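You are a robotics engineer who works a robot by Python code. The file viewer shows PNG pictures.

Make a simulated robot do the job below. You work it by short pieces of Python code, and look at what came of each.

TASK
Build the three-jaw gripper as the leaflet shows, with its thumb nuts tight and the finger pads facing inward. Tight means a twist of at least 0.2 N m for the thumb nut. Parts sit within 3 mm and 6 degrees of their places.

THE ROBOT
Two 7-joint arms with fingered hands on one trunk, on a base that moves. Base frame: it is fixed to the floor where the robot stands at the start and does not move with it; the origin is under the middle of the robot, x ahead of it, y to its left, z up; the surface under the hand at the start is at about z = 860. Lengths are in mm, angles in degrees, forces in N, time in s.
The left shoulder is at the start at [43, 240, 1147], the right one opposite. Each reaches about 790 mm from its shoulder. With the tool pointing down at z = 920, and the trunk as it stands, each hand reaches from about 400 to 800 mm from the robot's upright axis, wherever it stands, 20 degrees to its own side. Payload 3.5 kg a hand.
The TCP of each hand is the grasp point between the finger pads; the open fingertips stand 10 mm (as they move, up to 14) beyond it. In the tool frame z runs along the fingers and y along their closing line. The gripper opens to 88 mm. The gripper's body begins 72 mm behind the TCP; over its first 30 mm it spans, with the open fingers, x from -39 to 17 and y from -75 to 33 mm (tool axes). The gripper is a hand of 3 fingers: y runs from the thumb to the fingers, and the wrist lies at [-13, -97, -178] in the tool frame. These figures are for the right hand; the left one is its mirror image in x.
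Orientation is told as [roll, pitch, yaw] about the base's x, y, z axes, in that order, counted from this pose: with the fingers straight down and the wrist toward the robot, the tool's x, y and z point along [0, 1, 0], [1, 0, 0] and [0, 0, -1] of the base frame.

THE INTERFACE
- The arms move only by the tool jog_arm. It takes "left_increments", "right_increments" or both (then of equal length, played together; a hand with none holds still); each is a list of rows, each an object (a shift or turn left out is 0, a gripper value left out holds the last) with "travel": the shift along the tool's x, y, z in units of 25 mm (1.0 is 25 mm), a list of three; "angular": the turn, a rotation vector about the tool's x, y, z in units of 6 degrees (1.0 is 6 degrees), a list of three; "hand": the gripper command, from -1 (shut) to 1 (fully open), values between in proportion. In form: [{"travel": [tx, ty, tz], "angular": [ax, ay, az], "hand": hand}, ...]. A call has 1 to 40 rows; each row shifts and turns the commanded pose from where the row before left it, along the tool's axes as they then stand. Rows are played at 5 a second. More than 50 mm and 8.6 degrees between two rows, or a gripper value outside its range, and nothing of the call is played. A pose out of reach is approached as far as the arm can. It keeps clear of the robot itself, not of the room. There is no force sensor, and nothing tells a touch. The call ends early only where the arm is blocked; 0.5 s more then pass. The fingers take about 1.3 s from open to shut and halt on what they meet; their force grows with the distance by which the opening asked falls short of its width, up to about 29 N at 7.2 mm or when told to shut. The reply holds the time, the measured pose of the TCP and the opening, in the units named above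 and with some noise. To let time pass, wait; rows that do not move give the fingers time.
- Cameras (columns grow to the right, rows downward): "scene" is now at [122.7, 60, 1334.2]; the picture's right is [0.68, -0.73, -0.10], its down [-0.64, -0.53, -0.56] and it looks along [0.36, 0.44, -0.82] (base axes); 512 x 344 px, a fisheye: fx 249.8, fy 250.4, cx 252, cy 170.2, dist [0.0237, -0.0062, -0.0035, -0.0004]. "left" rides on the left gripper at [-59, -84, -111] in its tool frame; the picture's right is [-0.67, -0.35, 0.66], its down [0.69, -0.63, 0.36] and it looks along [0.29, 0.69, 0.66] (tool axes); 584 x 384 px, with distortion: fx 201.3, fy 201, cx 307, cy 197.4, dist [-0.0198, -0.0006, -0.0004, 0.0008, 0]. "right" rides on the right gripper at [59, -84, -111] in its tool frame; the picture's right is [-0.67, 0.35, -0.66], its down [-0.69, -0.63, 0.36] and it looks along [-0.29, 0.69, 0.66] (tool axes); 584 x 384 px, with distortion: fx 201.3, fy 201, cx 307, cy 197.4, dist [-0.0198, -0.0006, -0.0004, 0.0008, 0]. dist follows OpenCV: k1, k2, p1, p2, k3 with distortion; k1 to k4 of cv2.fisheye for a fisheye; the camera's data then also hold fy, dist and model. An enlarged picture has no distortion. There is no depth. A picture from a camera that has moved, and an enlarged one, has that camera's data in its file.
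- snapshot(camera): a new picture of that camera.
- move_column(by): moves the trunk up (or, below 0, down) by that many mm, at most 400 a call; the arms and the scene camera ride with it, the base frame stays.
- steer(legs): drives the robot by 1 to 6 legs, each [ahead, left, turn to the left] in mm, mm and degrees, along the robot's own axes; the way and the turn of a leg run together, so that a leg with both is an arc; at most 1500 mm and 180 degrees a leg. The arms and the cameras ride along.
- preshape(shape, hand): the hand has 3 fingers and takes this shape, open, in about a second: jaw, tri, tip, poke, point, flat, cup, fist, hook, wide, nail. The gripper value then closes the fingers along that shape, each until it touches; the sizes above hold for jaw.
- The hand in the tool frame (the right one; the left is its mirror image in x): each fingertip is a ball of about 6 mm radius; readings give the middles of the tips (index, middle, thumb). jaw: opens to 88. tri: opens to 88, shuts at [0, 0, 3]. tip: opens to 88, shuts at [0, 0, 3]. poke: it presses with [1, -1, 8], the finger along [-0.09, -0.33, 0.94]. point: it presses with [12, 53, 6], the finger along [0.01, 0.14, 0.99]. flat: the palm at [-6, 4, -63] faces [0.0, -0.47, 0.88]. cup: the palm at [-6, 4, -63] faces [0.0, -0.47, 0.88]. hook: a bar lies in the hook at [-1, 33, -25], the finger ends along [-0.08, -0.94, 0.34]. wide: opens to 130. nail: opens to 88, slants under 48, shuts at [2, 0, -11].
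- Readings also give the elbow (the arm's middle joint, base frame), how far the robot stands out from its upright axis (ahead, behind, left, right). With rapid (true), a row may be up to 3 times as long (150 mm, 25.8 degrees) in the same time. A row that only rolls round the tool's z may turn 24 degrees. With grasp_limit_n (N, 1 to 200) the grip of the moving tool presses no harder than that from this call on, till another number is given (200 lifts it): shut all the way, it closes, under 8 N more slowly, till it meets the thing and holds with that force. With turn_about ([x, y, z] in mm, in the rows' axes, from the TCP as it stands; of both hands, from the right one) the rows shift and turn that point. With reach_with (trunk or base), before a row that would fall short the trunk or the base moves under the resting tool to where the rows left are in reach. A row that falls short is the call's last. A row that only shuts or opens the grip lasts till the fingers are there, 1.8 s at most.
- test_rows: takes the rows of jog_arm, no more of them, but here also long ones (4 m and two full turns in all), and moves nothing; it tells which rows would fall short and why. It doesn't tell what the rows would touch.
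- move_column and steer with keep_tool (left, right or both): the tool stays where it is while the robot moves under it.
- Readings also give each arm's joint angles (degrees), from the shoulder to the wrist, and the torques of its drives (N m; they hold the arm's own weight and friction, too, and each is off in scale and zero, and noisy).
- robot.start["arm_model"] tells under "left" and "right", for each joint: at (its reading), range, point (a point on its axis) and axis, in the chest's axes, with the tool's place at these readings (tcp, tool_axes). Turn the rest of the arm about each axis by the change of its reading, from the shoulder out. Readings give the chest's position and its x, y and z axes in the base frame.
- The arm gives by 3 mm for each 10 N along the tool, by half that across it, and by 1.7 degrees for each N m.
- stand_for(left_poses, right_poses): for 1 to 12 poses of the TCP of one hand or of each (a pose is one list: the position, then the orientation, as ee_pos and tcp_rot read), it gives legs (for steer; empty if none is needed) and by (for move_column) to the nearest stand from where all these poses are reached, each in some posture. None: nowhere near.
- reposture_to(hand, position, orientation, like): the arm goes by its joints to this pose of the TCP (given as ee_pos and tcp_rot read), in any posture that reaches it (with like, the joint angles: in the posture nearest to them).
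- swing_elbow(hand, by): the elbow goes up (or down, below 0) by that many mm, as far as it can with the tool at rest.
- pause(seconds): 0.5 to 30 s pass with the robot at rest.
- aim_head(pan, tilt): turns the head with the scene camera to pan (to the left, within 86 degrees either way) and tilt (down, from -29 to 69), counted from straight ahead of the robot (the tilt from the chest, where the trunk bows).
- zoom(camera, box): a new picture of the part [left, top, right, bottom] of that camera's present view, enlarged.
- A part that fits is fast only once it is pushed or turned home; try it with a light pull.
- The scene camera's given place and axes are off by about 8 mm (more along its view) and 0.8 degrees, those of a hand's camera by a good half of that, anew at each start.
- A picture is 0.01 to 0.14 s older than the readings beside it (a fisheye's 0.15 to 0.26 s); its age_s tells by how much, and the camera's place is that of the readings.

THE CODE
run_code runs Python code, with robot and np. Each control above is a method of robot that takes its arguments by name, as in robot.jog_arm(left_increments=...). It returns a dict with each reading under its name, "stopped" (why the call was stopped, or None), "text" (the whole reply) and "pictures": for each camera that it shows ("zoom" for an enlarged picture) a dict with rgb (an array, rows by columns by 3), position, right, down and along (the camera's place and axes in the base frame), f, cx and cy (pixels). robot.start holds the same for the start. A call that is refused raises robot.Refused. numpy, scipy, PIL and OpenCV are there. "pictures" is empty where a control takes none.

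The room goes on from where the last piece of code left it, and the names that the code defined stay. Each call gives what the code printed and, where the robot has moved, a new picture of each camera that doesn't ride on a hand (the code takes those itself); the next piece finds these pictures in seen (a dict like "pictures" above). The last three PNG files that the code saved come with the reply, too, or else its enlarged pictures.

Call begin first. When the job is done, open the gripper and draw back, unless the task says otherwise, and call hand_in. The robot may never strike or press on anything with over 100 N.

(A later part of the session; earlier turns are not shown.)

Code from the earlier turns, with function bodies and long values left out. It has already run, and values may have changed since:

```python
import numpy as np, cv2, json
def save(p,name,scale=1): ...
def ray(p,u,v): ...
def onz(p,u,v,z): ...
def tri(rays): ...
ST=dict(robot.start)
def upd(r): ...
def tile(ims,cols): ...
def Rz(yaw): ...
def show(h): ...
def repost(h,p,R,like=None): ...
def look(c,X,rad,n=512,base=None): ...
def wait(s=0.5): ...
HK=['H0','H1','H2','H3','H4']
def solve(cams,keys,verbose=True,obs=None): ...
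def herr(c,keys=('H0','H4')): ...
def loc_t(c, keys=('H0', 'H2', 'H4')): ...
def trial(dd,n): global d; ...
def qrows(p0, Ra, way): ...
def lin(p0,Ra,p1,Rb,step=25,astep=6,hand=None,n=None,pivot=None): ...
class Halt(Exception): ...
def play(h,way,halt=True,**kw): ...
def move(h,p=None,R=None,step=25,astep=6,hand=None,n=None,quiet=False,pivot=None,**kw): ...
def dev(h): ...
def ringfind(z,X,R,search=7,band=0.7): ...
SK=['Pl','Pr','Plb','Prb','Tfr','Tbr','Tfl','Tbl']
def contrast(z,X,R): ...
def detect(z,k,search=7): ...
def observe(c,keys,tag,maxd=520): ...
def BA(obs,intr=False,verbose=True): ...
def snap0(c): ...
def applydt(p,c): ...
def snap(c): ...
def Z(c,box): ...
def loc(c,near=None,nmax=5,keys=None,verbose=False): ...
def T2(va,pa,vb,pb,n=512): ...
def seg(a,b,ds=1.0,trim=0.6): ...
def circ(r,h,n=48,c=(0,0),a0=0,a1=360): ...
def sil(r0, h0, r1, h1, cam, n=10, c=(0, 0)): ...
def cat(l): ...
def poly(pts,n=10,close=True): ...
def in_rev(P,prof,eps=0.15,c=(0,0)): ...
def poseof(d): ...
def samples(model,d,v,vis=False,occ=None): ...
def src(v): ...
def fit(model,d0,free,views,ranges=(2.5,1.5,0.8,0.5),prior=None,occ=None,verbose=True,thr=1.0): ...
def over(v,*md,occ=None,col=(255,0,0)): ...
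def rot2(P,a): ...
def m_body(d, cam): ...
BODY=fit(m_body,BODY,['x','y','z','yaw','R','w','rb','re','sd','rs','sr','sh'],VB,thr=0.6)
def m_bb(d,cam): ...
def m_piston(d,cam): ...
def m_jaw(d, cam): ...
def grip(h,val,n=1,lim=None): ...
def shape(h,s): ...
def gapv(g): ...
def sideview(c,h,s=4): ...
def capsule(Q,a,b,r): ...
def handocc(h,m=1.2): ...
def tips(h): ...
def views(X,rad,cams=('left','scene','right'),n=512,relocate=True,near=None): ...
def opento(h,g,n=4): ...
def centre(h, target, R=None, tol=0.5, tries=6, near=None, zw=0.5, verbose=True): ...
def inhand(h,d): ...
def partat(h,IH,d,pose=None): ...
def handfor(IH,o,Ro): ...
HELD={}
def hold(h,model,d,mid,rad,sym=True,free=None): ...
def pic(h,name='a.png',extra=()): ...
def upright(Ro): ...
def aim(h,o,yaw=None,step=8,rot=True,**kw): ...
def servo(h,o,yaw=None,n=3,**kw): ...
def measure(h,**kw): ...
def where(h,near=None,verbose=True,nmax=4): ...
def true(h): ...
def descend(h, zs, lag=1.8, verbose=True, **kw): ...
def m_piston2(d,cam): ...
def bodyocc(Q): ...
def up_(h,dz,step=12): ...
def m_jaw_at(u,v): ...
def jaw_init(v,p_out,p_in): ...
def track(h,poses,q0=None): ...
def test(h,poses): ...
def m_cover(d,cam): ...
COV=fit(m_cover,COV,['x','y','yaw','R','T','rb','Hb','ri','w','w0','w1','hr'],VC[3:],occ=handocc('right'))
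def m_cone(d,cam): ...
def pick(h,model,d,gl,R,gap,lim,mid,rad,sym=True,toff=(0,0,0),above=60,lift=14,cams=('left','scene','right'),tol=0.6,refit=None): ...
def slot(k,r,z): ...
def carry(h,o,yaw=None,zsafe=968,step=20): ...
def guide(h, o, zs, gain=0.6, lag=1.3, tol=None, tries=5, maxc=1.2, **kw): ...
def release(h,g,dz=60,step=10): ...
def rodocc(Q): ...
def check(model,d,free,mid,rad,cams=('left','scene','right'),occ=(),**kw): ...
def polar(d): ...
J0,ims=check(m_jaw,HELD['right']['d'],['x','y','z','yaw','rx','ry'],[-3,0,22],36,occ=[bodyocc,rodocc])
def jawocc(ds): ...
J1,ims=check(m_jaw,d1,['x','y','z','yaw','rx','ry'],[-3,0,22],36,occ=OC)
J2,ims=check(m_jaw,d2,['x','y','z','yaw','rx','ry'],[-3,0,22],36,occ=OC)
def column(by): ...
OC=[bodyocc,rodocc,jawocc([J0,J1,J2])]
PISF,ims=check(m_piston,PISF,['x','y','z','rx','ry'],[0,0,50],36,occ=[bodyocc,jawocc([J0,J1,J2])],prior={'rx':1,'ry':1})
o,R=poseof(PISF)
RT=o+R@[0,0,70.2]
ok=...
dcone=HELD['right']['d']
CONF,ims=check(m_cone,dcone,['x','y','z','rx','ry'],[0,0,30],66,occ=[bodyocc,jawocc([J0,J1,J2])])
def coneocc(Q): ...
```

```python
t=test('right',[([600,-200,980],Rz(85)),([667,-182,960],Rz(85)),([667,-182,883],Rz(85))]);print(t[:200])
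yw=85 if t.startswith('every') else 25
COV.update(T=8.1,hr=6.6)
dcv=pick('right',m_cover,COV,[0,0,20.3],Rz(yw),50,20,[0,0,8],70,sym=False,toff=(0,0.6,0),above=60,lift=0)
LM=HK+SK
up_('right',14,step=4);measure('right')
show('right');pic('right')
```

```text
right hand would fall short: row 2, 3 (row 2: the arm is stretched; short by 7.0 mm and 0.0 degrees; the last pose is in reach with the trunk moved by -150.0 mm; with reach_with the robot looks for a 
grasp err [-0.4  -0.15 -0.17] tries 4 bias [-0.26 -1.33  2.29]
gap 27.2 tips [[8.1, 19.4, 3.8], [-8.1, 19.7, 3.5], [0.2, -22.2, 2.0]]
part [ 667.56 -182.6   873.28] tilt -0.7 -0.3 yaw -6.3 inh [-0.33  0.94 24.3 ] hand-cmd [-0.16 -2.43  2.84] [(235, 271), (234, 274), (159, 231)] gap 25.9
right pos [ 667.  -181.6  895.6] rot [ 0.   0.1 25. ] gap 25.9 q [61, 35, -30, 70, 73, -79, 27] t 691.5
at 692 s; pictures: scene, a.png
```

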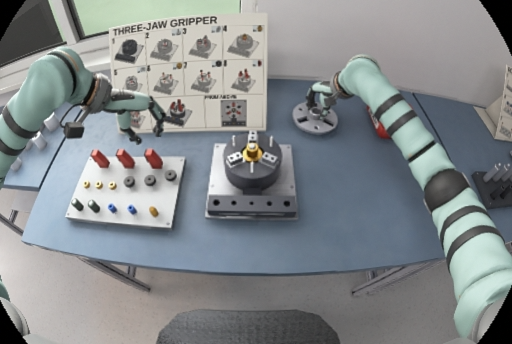

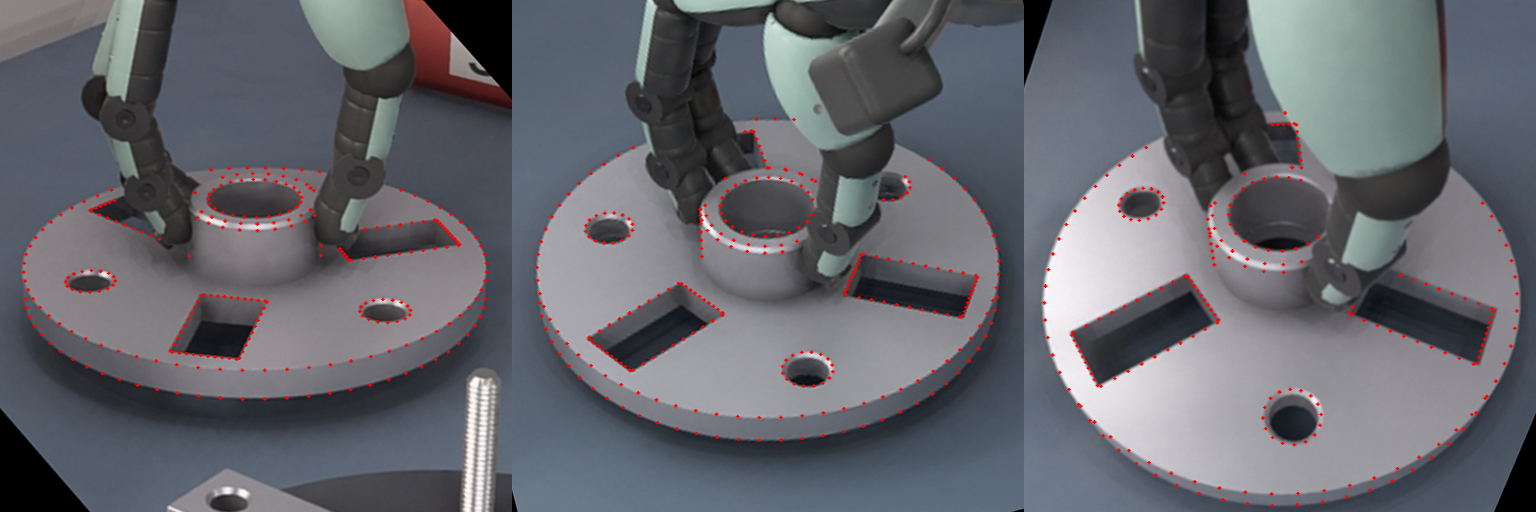

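```python
up_('right',50,step=10)
move('right',[540,-185,992],step=15,quiet=True)
oc_=np.array([497.1,-8.0,957]);a=BODY['yaw']
OC=[bodyocc,rodocc]
carry('right',oc_,a,step=15)
servo('right',oc_,a,n=2,occ=OC)
pic('right')
```

```text
part [495.61  -7.4  970.3 ] tilt 0.3 0.2 yaw -1.9 inh [-0.06  0.34 23.17] hand-cmd [-0.82  0.7   1.21] [(216, 269), (223, 261), (204, 238)] gap 25.3
part [496.83  -6.98 958.2 ] tilt 0.3 0.3 yaw -1.5 inh [-0.11  0.34 23.32] hand-cmd [-0.68  1.38  2.07] [(199, 268), (228, 260), (206, 238)] gap 25.3
part [497.55  -7.17 957.91] tilt 0.2 -0.1 yaw -1.0 inh [ 0.02  0.41 23.36] hand-cmd [-0.16  1.38  2.13] [(230, 268), (232, 261), (215, 238)] gap 25.3
off [0.45 0.83 0.91] bias [-0.55  1.16  1.8 ]
at 702 s; pictures: scene, a.png
```

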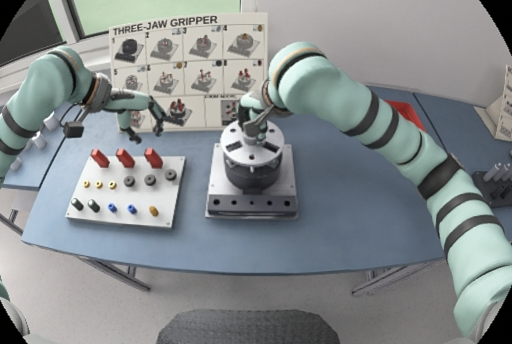

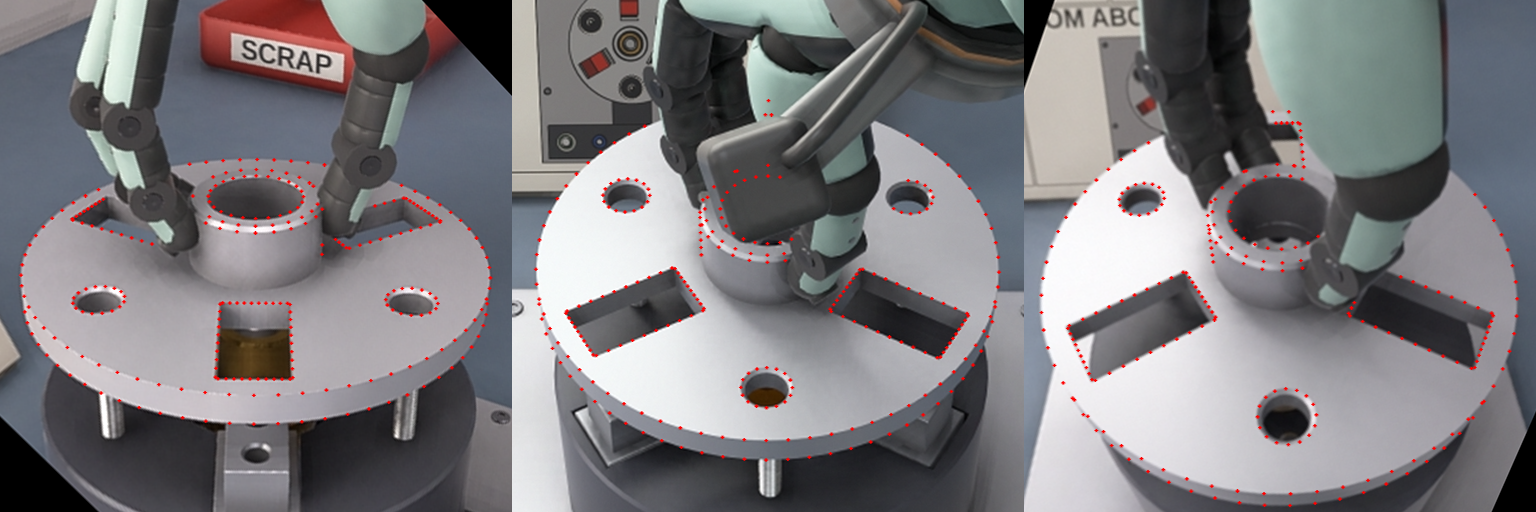

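```python
ok=guide('right',oc_,[953,949],occ=OC)
if ok: guide('right',oc_,[946],tol=0.6,occ=OC)
if ok: ok=guide('right',oc_,[943,940],occ=OC)
if ok: guide('right',oc_,[937.8],tol=0.45,gain=0.5,occ=OC)
if ok: ok=guide('right',oc_,[934.8,932],gain=0.4,occ=OC)
if ok: ok=guide('right',oc_,[928,924.5,922.5,921.3],gain=0.3,occ=OC)
pic('right');print(tips('right'))
```

```text
z 953.0 err [ 0.35  0.16 -0.06] tilt 0.2 -0.0 yaw -1.0 inh [ 0.08  0.38 23.11] h-c [0.12 1.17 1.5 ] [0.87, 0.88, 0.87]
z 949.0 err [0.33 0.69 0.02] tilt 0.2 -0.1 yaw -0.9 inh [-0.07  0.29 23.13] h-c [0.25 1.9  1.61] [0.83, 0.84, 0.84]
z 946.0 err [-0.08 -0.64 -0.35] tilt 0.2 -0.2 yaw -1.0 inh [-0.06  0.3  23.33] h-c [0.05 1.02 1.64] [0.79, 0.76, 0.81]
z 946.0 err [ 0.26 -0.97  0.27] tilt 0.2 -0.2 yaw -1.0 inh [ 0.   0.4 23.2] h-c [0.3  0.18 2.12] [0.8, 0.89, 0.87]
z 946.0 err [-0.49 -0.11  0.  ] tilt 0.2 -0.2 yaw -1.0 inh [-0.04  0.29 23.25] h-c [-0.19  0.57  1.91] [0.78, 0.87, 0.88]
z 943.0 err [ 0.04 -0.08  0.51] tilt 0.5 0.6 yaw 0.3 inh [-0.01  0.49 23.27] h-c [-0.17  0.36  2.34] [0.81, 0.81, 0.87]
z 940.0 err [-0.54 -0.26  0.56] tilt 0.6 0.5 yaw -2.3 inh [ 0.3   0.61 23.42] h-c [-0.67 -0.16  2.53] [0.8, 0.89, 0.88]
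z 937.8 err [-0.29  0.41  0.5 ] tilt 0.5 0.4 yaw -2.3 inh [ 0.09  0.52 23.55] h-c [-0.75  0.55  2.4 ] [0.82, 0.84, 0.82]
z 937.8 err [ 0.5  -0.09 -0.61] tilt 0.5 0.5 yaw -0.8 inh [ 0.29  0.52 23.38] h-c [0.08 0.04 1.12] [0.81, 0.85, 0.85]
z 937.8 err [ 0.51 -0.08 -0.72] tilt 0.4 0.4 yaw -0.8 inh [ 0.24  0.53 23.57] h-c [0.33 0.01 1.2 ] [0.79, 0.83, 0.85]
z 937.8 err [-0.17 -0.37 -1.04] tilt 0.3 0.4 yaw -0.8 inh [ 0.17  0.53 23.53] h-c [-0.11 -0.29  0.83] [0.83, 0.82, 0.83]
z 934.8 err [-0.23  0.04 -1.24] tilt 0.3 0.5 yaw -0.8 inh [ 0.25  0.57 23.44] h-c [-0.17 -0.09  0.44] [0.84, 0.85, 0.89]
z 932.0 err [-0.57  0.36 -1.03] tilt 0.2 0.3 yaw -0.9 inh [ 0.06  0.54 23.69] h-c [-0.76  0.43  0.92] [0.83, 0.78, 0.77]
z 928.0 err [ 0.03  0.71 -0.16] tilt -0.1 0.0 yaw -1.0 inh [-0.06  0.52 23.38] h-c [-0.35  0.94  1.37] [0.82, 0.59, 0.86]
z 924.5 err [-0.55  0.4  -0.52] tilt 0.3 0.3 yaw -0.8 inh [ 0.16  0.56 23.34] h-c [-0.82  0.61  0.97] [0.69, 0.75, 0.79]
z 922.5 err [ 0.23 -0.66 -0.28] tilt 0.0 -0.1 yaw -0.7 inh [-0.65  0.65 23.7 ] h-c [-0.76  0.29  1.58] [0.8, 0.78, 0.77]
z 921.3 err [ 0.15 -0.55  1.02] tilt -0.0 -0.0 yaw -0.6 inh [ 0.21  0.34 23.64] h-c [-0.08 -0.36  2.8 ] [0.82, 0.82, 0.83]
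[[508.02   5.36 942.66]
 [516.18  -6.05 941.32]
 [482.03 -18.57 943.5 ]]
at 721 s; pictures: scene, a.png
```

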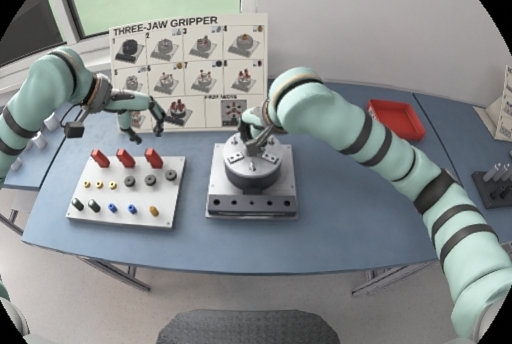

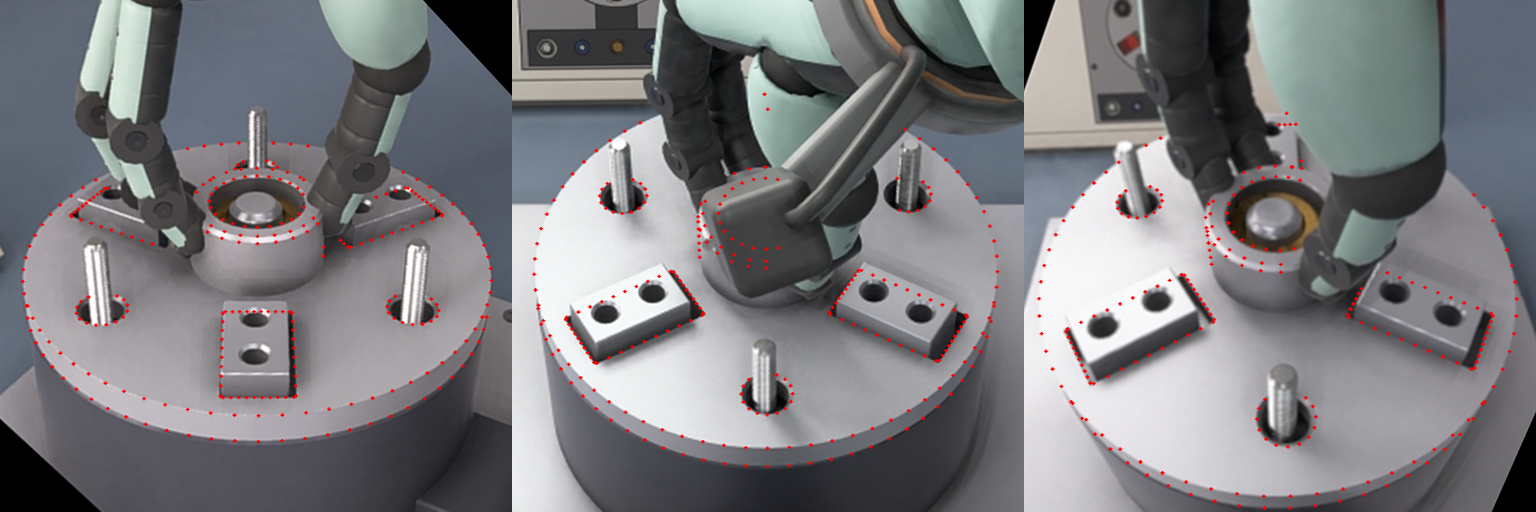

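```python
dcv=HELD['right']['d']
up_('right',1);release('right',41,75)
move('right',[480,-150,1015],Rz(55),step=25,quiet=True)
COVF,ims=check(m_cover,dcv,['x','y','z','yaw','rx','ry'],[0,0,8],70,occ=[bodyocc,jawocc([J0,J1,J2])])
move('left',[530,330,1010],Rz(-20),step=25);wait();loc('left',verbose=True);loc('scene',[430,280,880],verbose=True)
VT1=[look(c,[440,230,890],85,640) for c in ['left','scene']]+[look(c,[440,350,890],85,640) for c in ['left','scene']]
save(tile(ims,3),'a.png');save(tile([v['rgb'] for v in VT1],2),'b.png')
```

```text
{'x': 497.4, 'y': -8.99, 'z': 922.2, 'yaw': -0.65, 'rx': 0.04, 'ry': -0.02} inliers [(228, 286), (265, 304), (240, 293)]
left pos [ 529.2  330.5 1008.9] rot [ -0.3   0.  -20.1] gap 23.2 q [47, 79, -24, 107, 101, -79, 39] t 729.9
loc left [0.36 0.22 0.63] ['Tbl', 'Tbr', 'Plb'] res [0.26 0.05 0.22]
loc scene [-0.12  0.05 -0.03] ['Tfr', 'Tbr', 'Tfl', 'Pl', 'H0'] res [0.13 0.03 0.11 0.02 0.04]
at 730 s; pictures: scene, a.png, b.png
```

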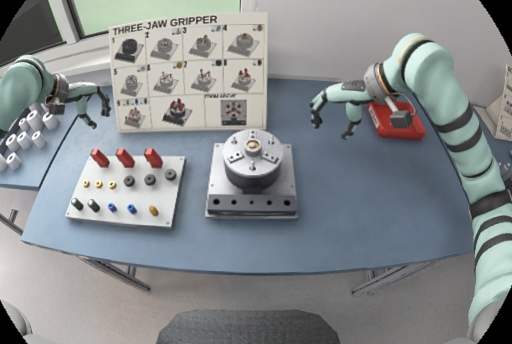

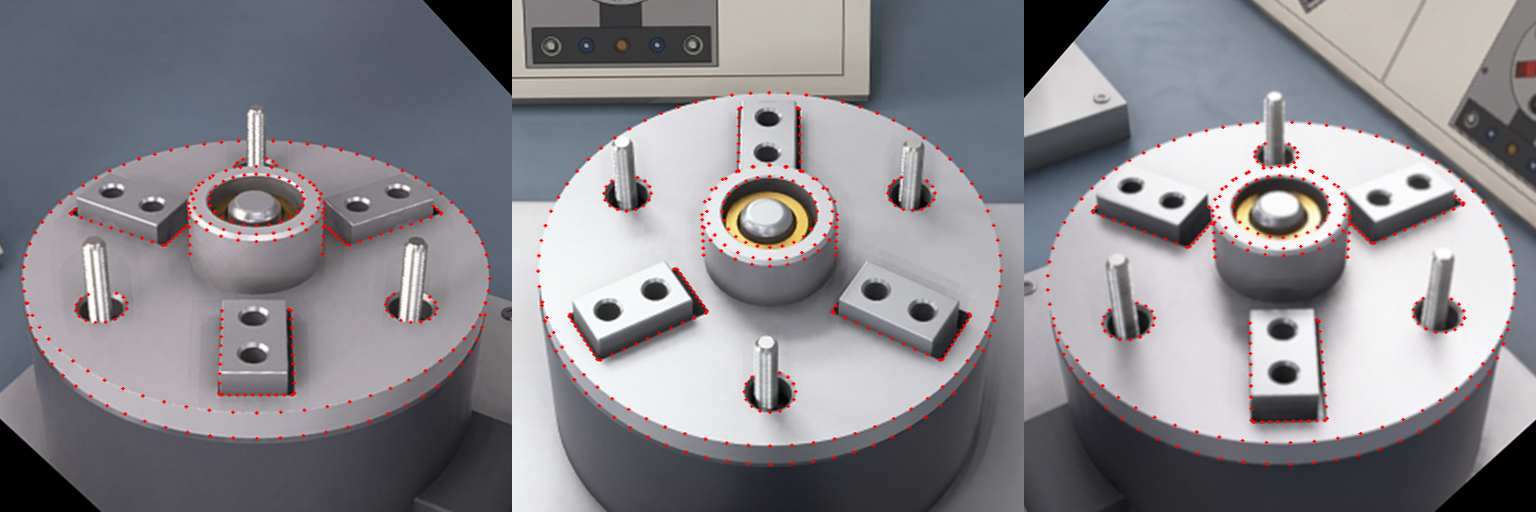

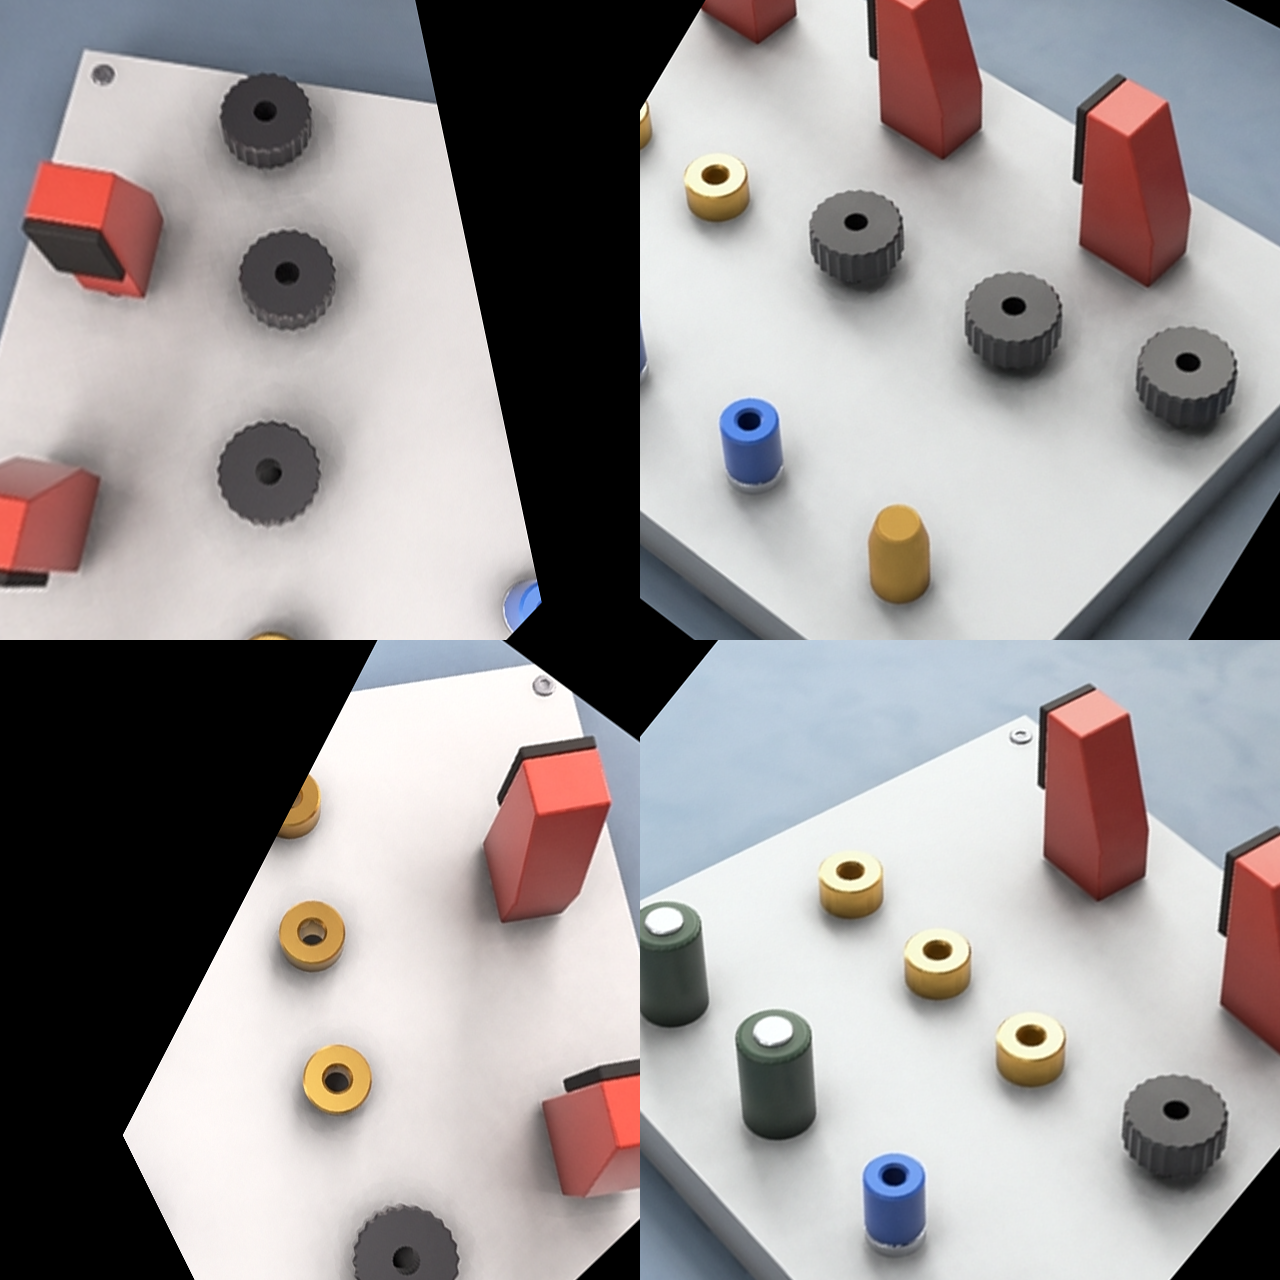

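```python
ZTR=877.7
VA=VT1[1];VB_=VT1[3]
est={'N0':onz(VA,1187-640,362,ZTR+16),'N1':onz(VA,1013-640,306,ZTR+16),'N2':onz(VA,856-640,222,ZTR+16),'S0':onz(VB_,1031-640,1036-640,ZTR+10),'S1':onz(VB_,937-640,950-640,ZTR+10),'S2':onz(VB_,851-640,871-640,ZTR+10),
 'F0':onz(VA,1135-640,250,ZTR),'F1':onz(VA,932-640,125,ZTR),'F2':onz(VB_,1095-640,868-640,ZTR),'Y':onz(VA,899-640,577,ZTR),'B0':onz(VA,753-640,470,ZTR),'B1':onz(VB_,895-640,1232-640,ZTR),'G0':onz(VB_,779-640,1112-640,ZTR),'G1':onz(VB_,672-640,1000-640,ZTR)}
for k in est: print(k,est[k])
move('right',[440,60,1010],Rz(75),step=25)
move('left',[500,330,1010],Rz(-10),step=25);wait()
for c in ['left','right','scene']: loc(c,[430,280,880],verbose=True)
VS={}
for k,dz,r in [('S0',-4,16),('N1',-6,20),('F0',30,42)]:
    VS[k]=[look(c,est[k]+[0,0,dz],r,440) for c in ['left','scene','right']]
save(tile([v['rgb'] for k in VS for v in VS[k]],3),'a.png')
```

```text
N0 [464.19 173.49 893.7 ]
N1 [450.25 220.09 893.7 ]
N2 [446.31 272.04 893.7 ]
S0 [438.22 318.12 887.7 ]
S1 [439.04 358.48 887.7 ]
S2 [439.93 398.26 887.7 ]
F0 [498.92 214.86 877.7 ]
F1 [500.37 290.6  877.7 ]
F2 [501.36 365.15 877.7 ]
Y [374.2  194.96 877.7 ]
B0 [374.96 245.28 877.7 ]
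B1 [376.01 294.98 877.7 ]
G0 [376.79 344.85 877.7 ]
G1 [377.85 395.8  877.7 ]
right pos [ 438.2   59.9 1011.9] rot [ 0.2 -0.1 74.8] gap 41.6 q [71, 24, -38, 105, 100, -103, 37] t 733.3
left pos [ 499.9  331.9 1008.5] rot [ 0.  -0.2 -9.8] gap 23.2 q [43, 86, -24, 116, 95, -78, 56] t 734.1
loc left [-0.42  0.22 -1.04] ['Tbr', 'Tbl', 'Plb'] res [0.07 0.16 0.12]
loc right [ 0.57 -0.5   0.49] ['Tfr', 'Tbr', 'Tfl', 'Pl', 'H0'] res [0.07 0.19 0.45 0.18 0.06]
loc scene [ 0.05  0.04 -0.11] ['Tfr', 'Tbr', 'Tfl', 'Tbl', 'Pl'] res [0.07 0.07 0.05 0.19 0.07]
at 735 s; pictures: scene, a.png
```

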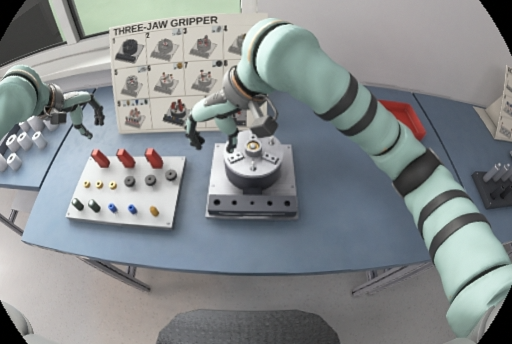

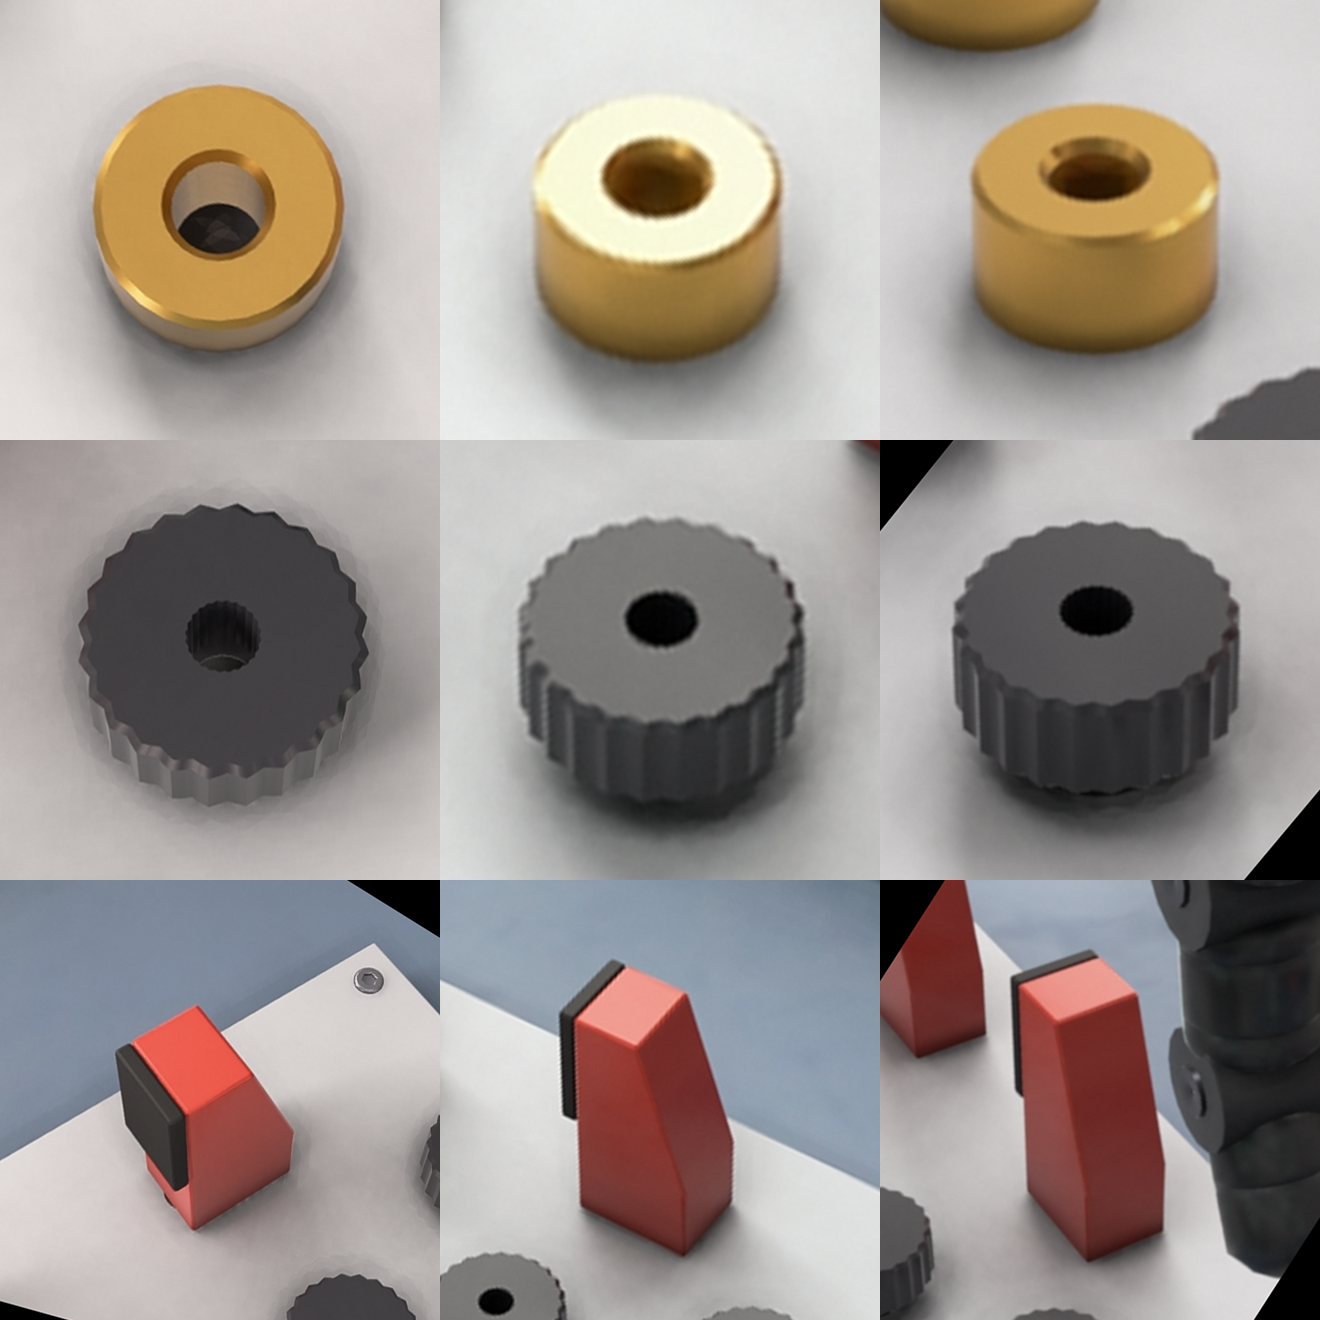

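```python
def m_spacer(d,cam):
    # origin at the shoulder under the head
    R,H,ri,rs,Ls=d['R'],d['H'],d['ri'],d['rs'],d['Ls']
    E=[circ(R,H-0.6,36),circ(R,0.3,36),circ(ri,H,20),sil(R,0.5,R,H-.8,cam,8)]
    if Ls>0: E+=[sil(rs,-Ls+1,rs,0,cam,6),circ(rs,-Ls+1,20)]
    return cat(E),lambda Q:in_rev(Q,[(R,0.3,R,H-0.6),(R,H-.6,R-.6,H-.1)]+([(rs,-Ls+1,rs,0.3)] if Ls>0 else []))
SP=dict(x=est['S0'][0],y=est['S0'][1],z=ZTR,R=9,H=10,ri=4,rs=5,Ls=0)
SP=fit(m_spacer,SP,['x','y','z','R','H','ri'],VS['S0'],ranges=(1.5,.8,.5))
def m_nut(d,cam):
    R,H,h0,ri,rc=d['R'],d['H'],d['h0'],d['ri'],d['rc']
    E=[circ(R-.3,H-0.3,48),circ(R-.3,h0+.3,48),circ(ri,H,24),sil(R,h0+.5,R,H-.8,cam,10),sil(rc,0.3,rc,h0,cam,5),circ(rc,0.2,24)]
    return cat(E),lambda Q:in_rev(Q,[(R-.3,h0+.3,R-.3,H-0.35),(rc,.2,rc,h0+.3)])
print(T2(VS['N1'][0],(222,636),VS['N1'][2],(1096,610),440))
NU=dict(x=est['N1'][0],y=est['N1'][1],z=ZTR,R=12.8,H=16,h0=5,ri=3.2,rc=8)
NU=fit(m_nut,NU,['x','y','R','H','h0','ri'],VS['N1'],ranges=(1.5,.8,.5))
def m_finger(d,cam):
    # origin under the middle of the foot; +x = outward (away from the pad)
    w=d['w']/2;xi,xo,xt,H,h1=-d['l']/2,d['l']/2,d['xt'],d['H'],d['h1'];xp=xi-d['pt'];wp=d['wp']/2;p0,p1=d['p0'],d['p1']
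    E=[]
    prof=[(xi,0),(xo,0),(xo,h1),(xt,H),(xi,H)]
    for s in (-1,1):
        E+=[seg((a[0],s*w,a[1]),(b[0],s*w,b[1]),n) for a,b,n in zip(prof,prof[1:]+prof[:1],[12,8,18,7,24])]
        E+=[seg((xp,s*wp,p0),(xp,s*wp,p1),10)]
    E+=[seg((a[0],-w,a[1]),(a[0],w,a[1]),9) for a in prof if a[1]!=h1]+[seg((xp,-wp,p0),(xp,wp,p0),7),seg((xp,-wp,p1),(xp,wp,p1),7)]
    if d['Lp']>0:
        for s in (-1,1): E+=[sil(d['rp'],-d['Lp']+1,d['rp'],0,cam,6,(d['xq']+s*7,0))]
    def inside(Q):
        x,y,z=Q[...,0],Q[...,1],Q[...,2];e=0.12
        return ((np.abs(y)<w-e)&(z>e)&(z<H-e)&(x>xi+e)&(x<np.interp(z,[h1,H],[xo,xt])-e))|((np.abs(y)<wp-e)&(x>xp+e)&(x<xi+1)&(z>p0+e)&(z<p1-e))
    return cat(E),inside
Vf=VS['F0'];pts={'top in front':[(187,1116),(576,1018),(1021,991)],'top out front':[(252,1073),(638,1048),(1058,1023)],'top out back':[(196,1007),(688,993),(1137,993)],'bot out front':[(291,1170),(684,1255),(1089,1261)],'bot in front':[(193,1230),(580,1205),(1027,1192)],'knee':[(293,1130),(686,1193),(1088,1196)],'padlow':[(178,1190),(563,1112),None]}
for k,p in pts.items():
    X,r=tri([ray(v,q[0]%440,q[1]%440) for v,q in zip(Vf,p) if q]);print(k,X-[0,0,ZTR],np.round(r,2))
save(tile([over(v,(m_spacer,SP)) for v in VS['S0']]+[over(v,(m_nut,NU)) for v in VS['N1']],3),'a.png')
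```

```text
{'x': 438.11, 'y': 318.29, 'z': 877.76, 'R': 8.9, 'H': 10.44, 'ri': 3.99} inliers [(88, 91), (78, 92), (84, 92)]
(array([449.98, 219.93, 894.15]), 0.13)
{'x': 449.99, 'y': 219.89, 'R': 12.7, 'H': 16.38, 'h0': 5.26, 'ri': 3.22} inliers [(70, 116), (81, 119), (79, 123)]
top in front [490.14 227.93  51.38] [0.15 0.65 0.53]
top out front [489.96 214.18  52.1 ] [0.14 0.31 0.26]
top out back [506.89 214.19  52.2 ] [0.27 0.48 0.29]
bot out front [489.28 203.24   1.41] [0.16 0.15 0.15]
bot in front [489.88 227.81   0.59] [0.32 0.06 0.34]
knee [489.68 203.33  18.7 ] [0.18 0.3  0.41]
padlow [489.69 231.    25.58] [0.03 0.03]
at 735 s; pictures: a.png
```

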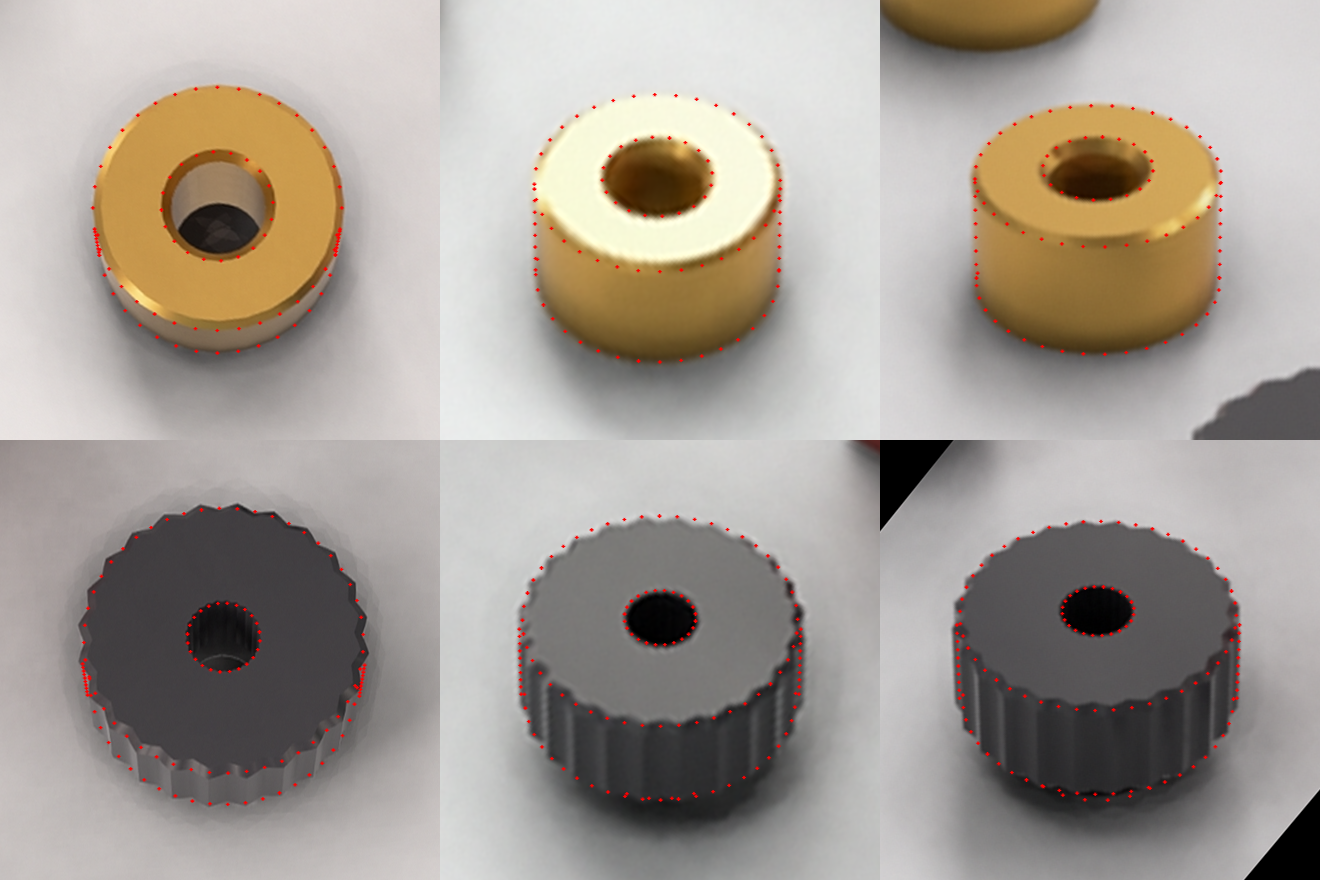

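```python
ZTR=878.1
SP.update(z=ZTR,H=10.1);NU.update(z=ZTR,H=16.0,h0=4.9)
FI=dict(x=498.2,y=215.6,z=ZTR,yaw=-91.1,w=17.2,l=25,xt=1.3,H=52,h1=18,pt=3,wp=16.5,p0=25,p1=51.5,Lp=0,rp=2.8,xq=0)
FI=fit(m_finger,FI,['x','y','yaw','w','l','xt','H','h1','pt','wp','p0','p1'],VS['F0'],ranges=(1.5,.8,.5))
PARTS={'S0':SP,'N1':NU,'F0':FI};ims=[over(v,(m_finger,FI)) for v in VS['F0']]
for k,model,d0,mid,rad,free in [('S1',m_spacer,SP,[0,0,5],16,['x','y']),('S2',m_spacer,SP,[0,0,5],16,['x','y']),('N0',m_nut,NU,[0,0,9],20,['x','y']),('N2',m_nut,NU,[0,0,9],20,['x','y']),('F1',m_finger,FI,[0,0,27],40,['x','y','yaw']),('F2',m_finger,FI,[0,0,27],40,['x','y','yaw'])]:
    d=dict(d0,x=est[k][0],y=est[k][1]);V=views(poseof(d)[0]+mid,rad);print(k,end=' ');PARTS[k]=fit(model,d,free,V,occ=[handocc('left'),handocc('right')])
move('left',[440,330,1010],Rz(-10),step=25);wait();loc('left',[376,280,880],verbose=True)
for k,dz,r in [('Y',14,22),('B0',14,22),('G0',18,26)]:
    VS[k]=views(est[k]+[0,0,dz],r,n=440)
save(tile(ims+[v['rgb'] for k in ['Y','B0','G0'] for v in VS[k]],3),'a.png')
```

```text
{'x': 498.16, 'y': 215.83, 'yaw': -91.75, 'w': 17.09, 'l': 24.54, 'xt': 1.6, 'H': 52.17, 'h1': 19.25, 'pt': 3.46, 'wp': 17.26, 'p0': 25.02, 'p1': 51.75} inliers [(137, 147), (100, 148), (117, 146)]
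S1 {'x': 438.85, 'y': 358.25} inliers [(88, 91), (90, 92), (74, 90)]
S2 {'x': 439.59, 'y': 398.24} inliers [(89, 92), (90, 92), (63, 87)]
N0 {'x': 463.92, 'y': 173.2} inliers [(87, 117), (78, 117), (68, 117)]
N2 {'x': 445.93, 'y': 271.97} inliers [(72, 114), (81, 121), (84, 126)]
F1 {'x': 499.37, 'y': 290.63, 'yaw': -91.48} inliers [(117, 149), (118, 146), (112, 147)]
F2 {'x': 500.84, 'y': 365.7, 'yaw': -92.42} inliers [(121, 148), (127, 146), (93, 147)]
left pos [ 439.4  329.1 1008.7] rot [ 0.1 -0.3 -9.9] gap 23.2 q [27, 101, -14, 129, 95, -65, 59] t 735.7
loc left [ 0.61  0.36 -0.98] ['Tbr', 'Pl', 'Plb'] res [0.1  0.14 0.01]
at 736 s; pictures: scene, a.png
```

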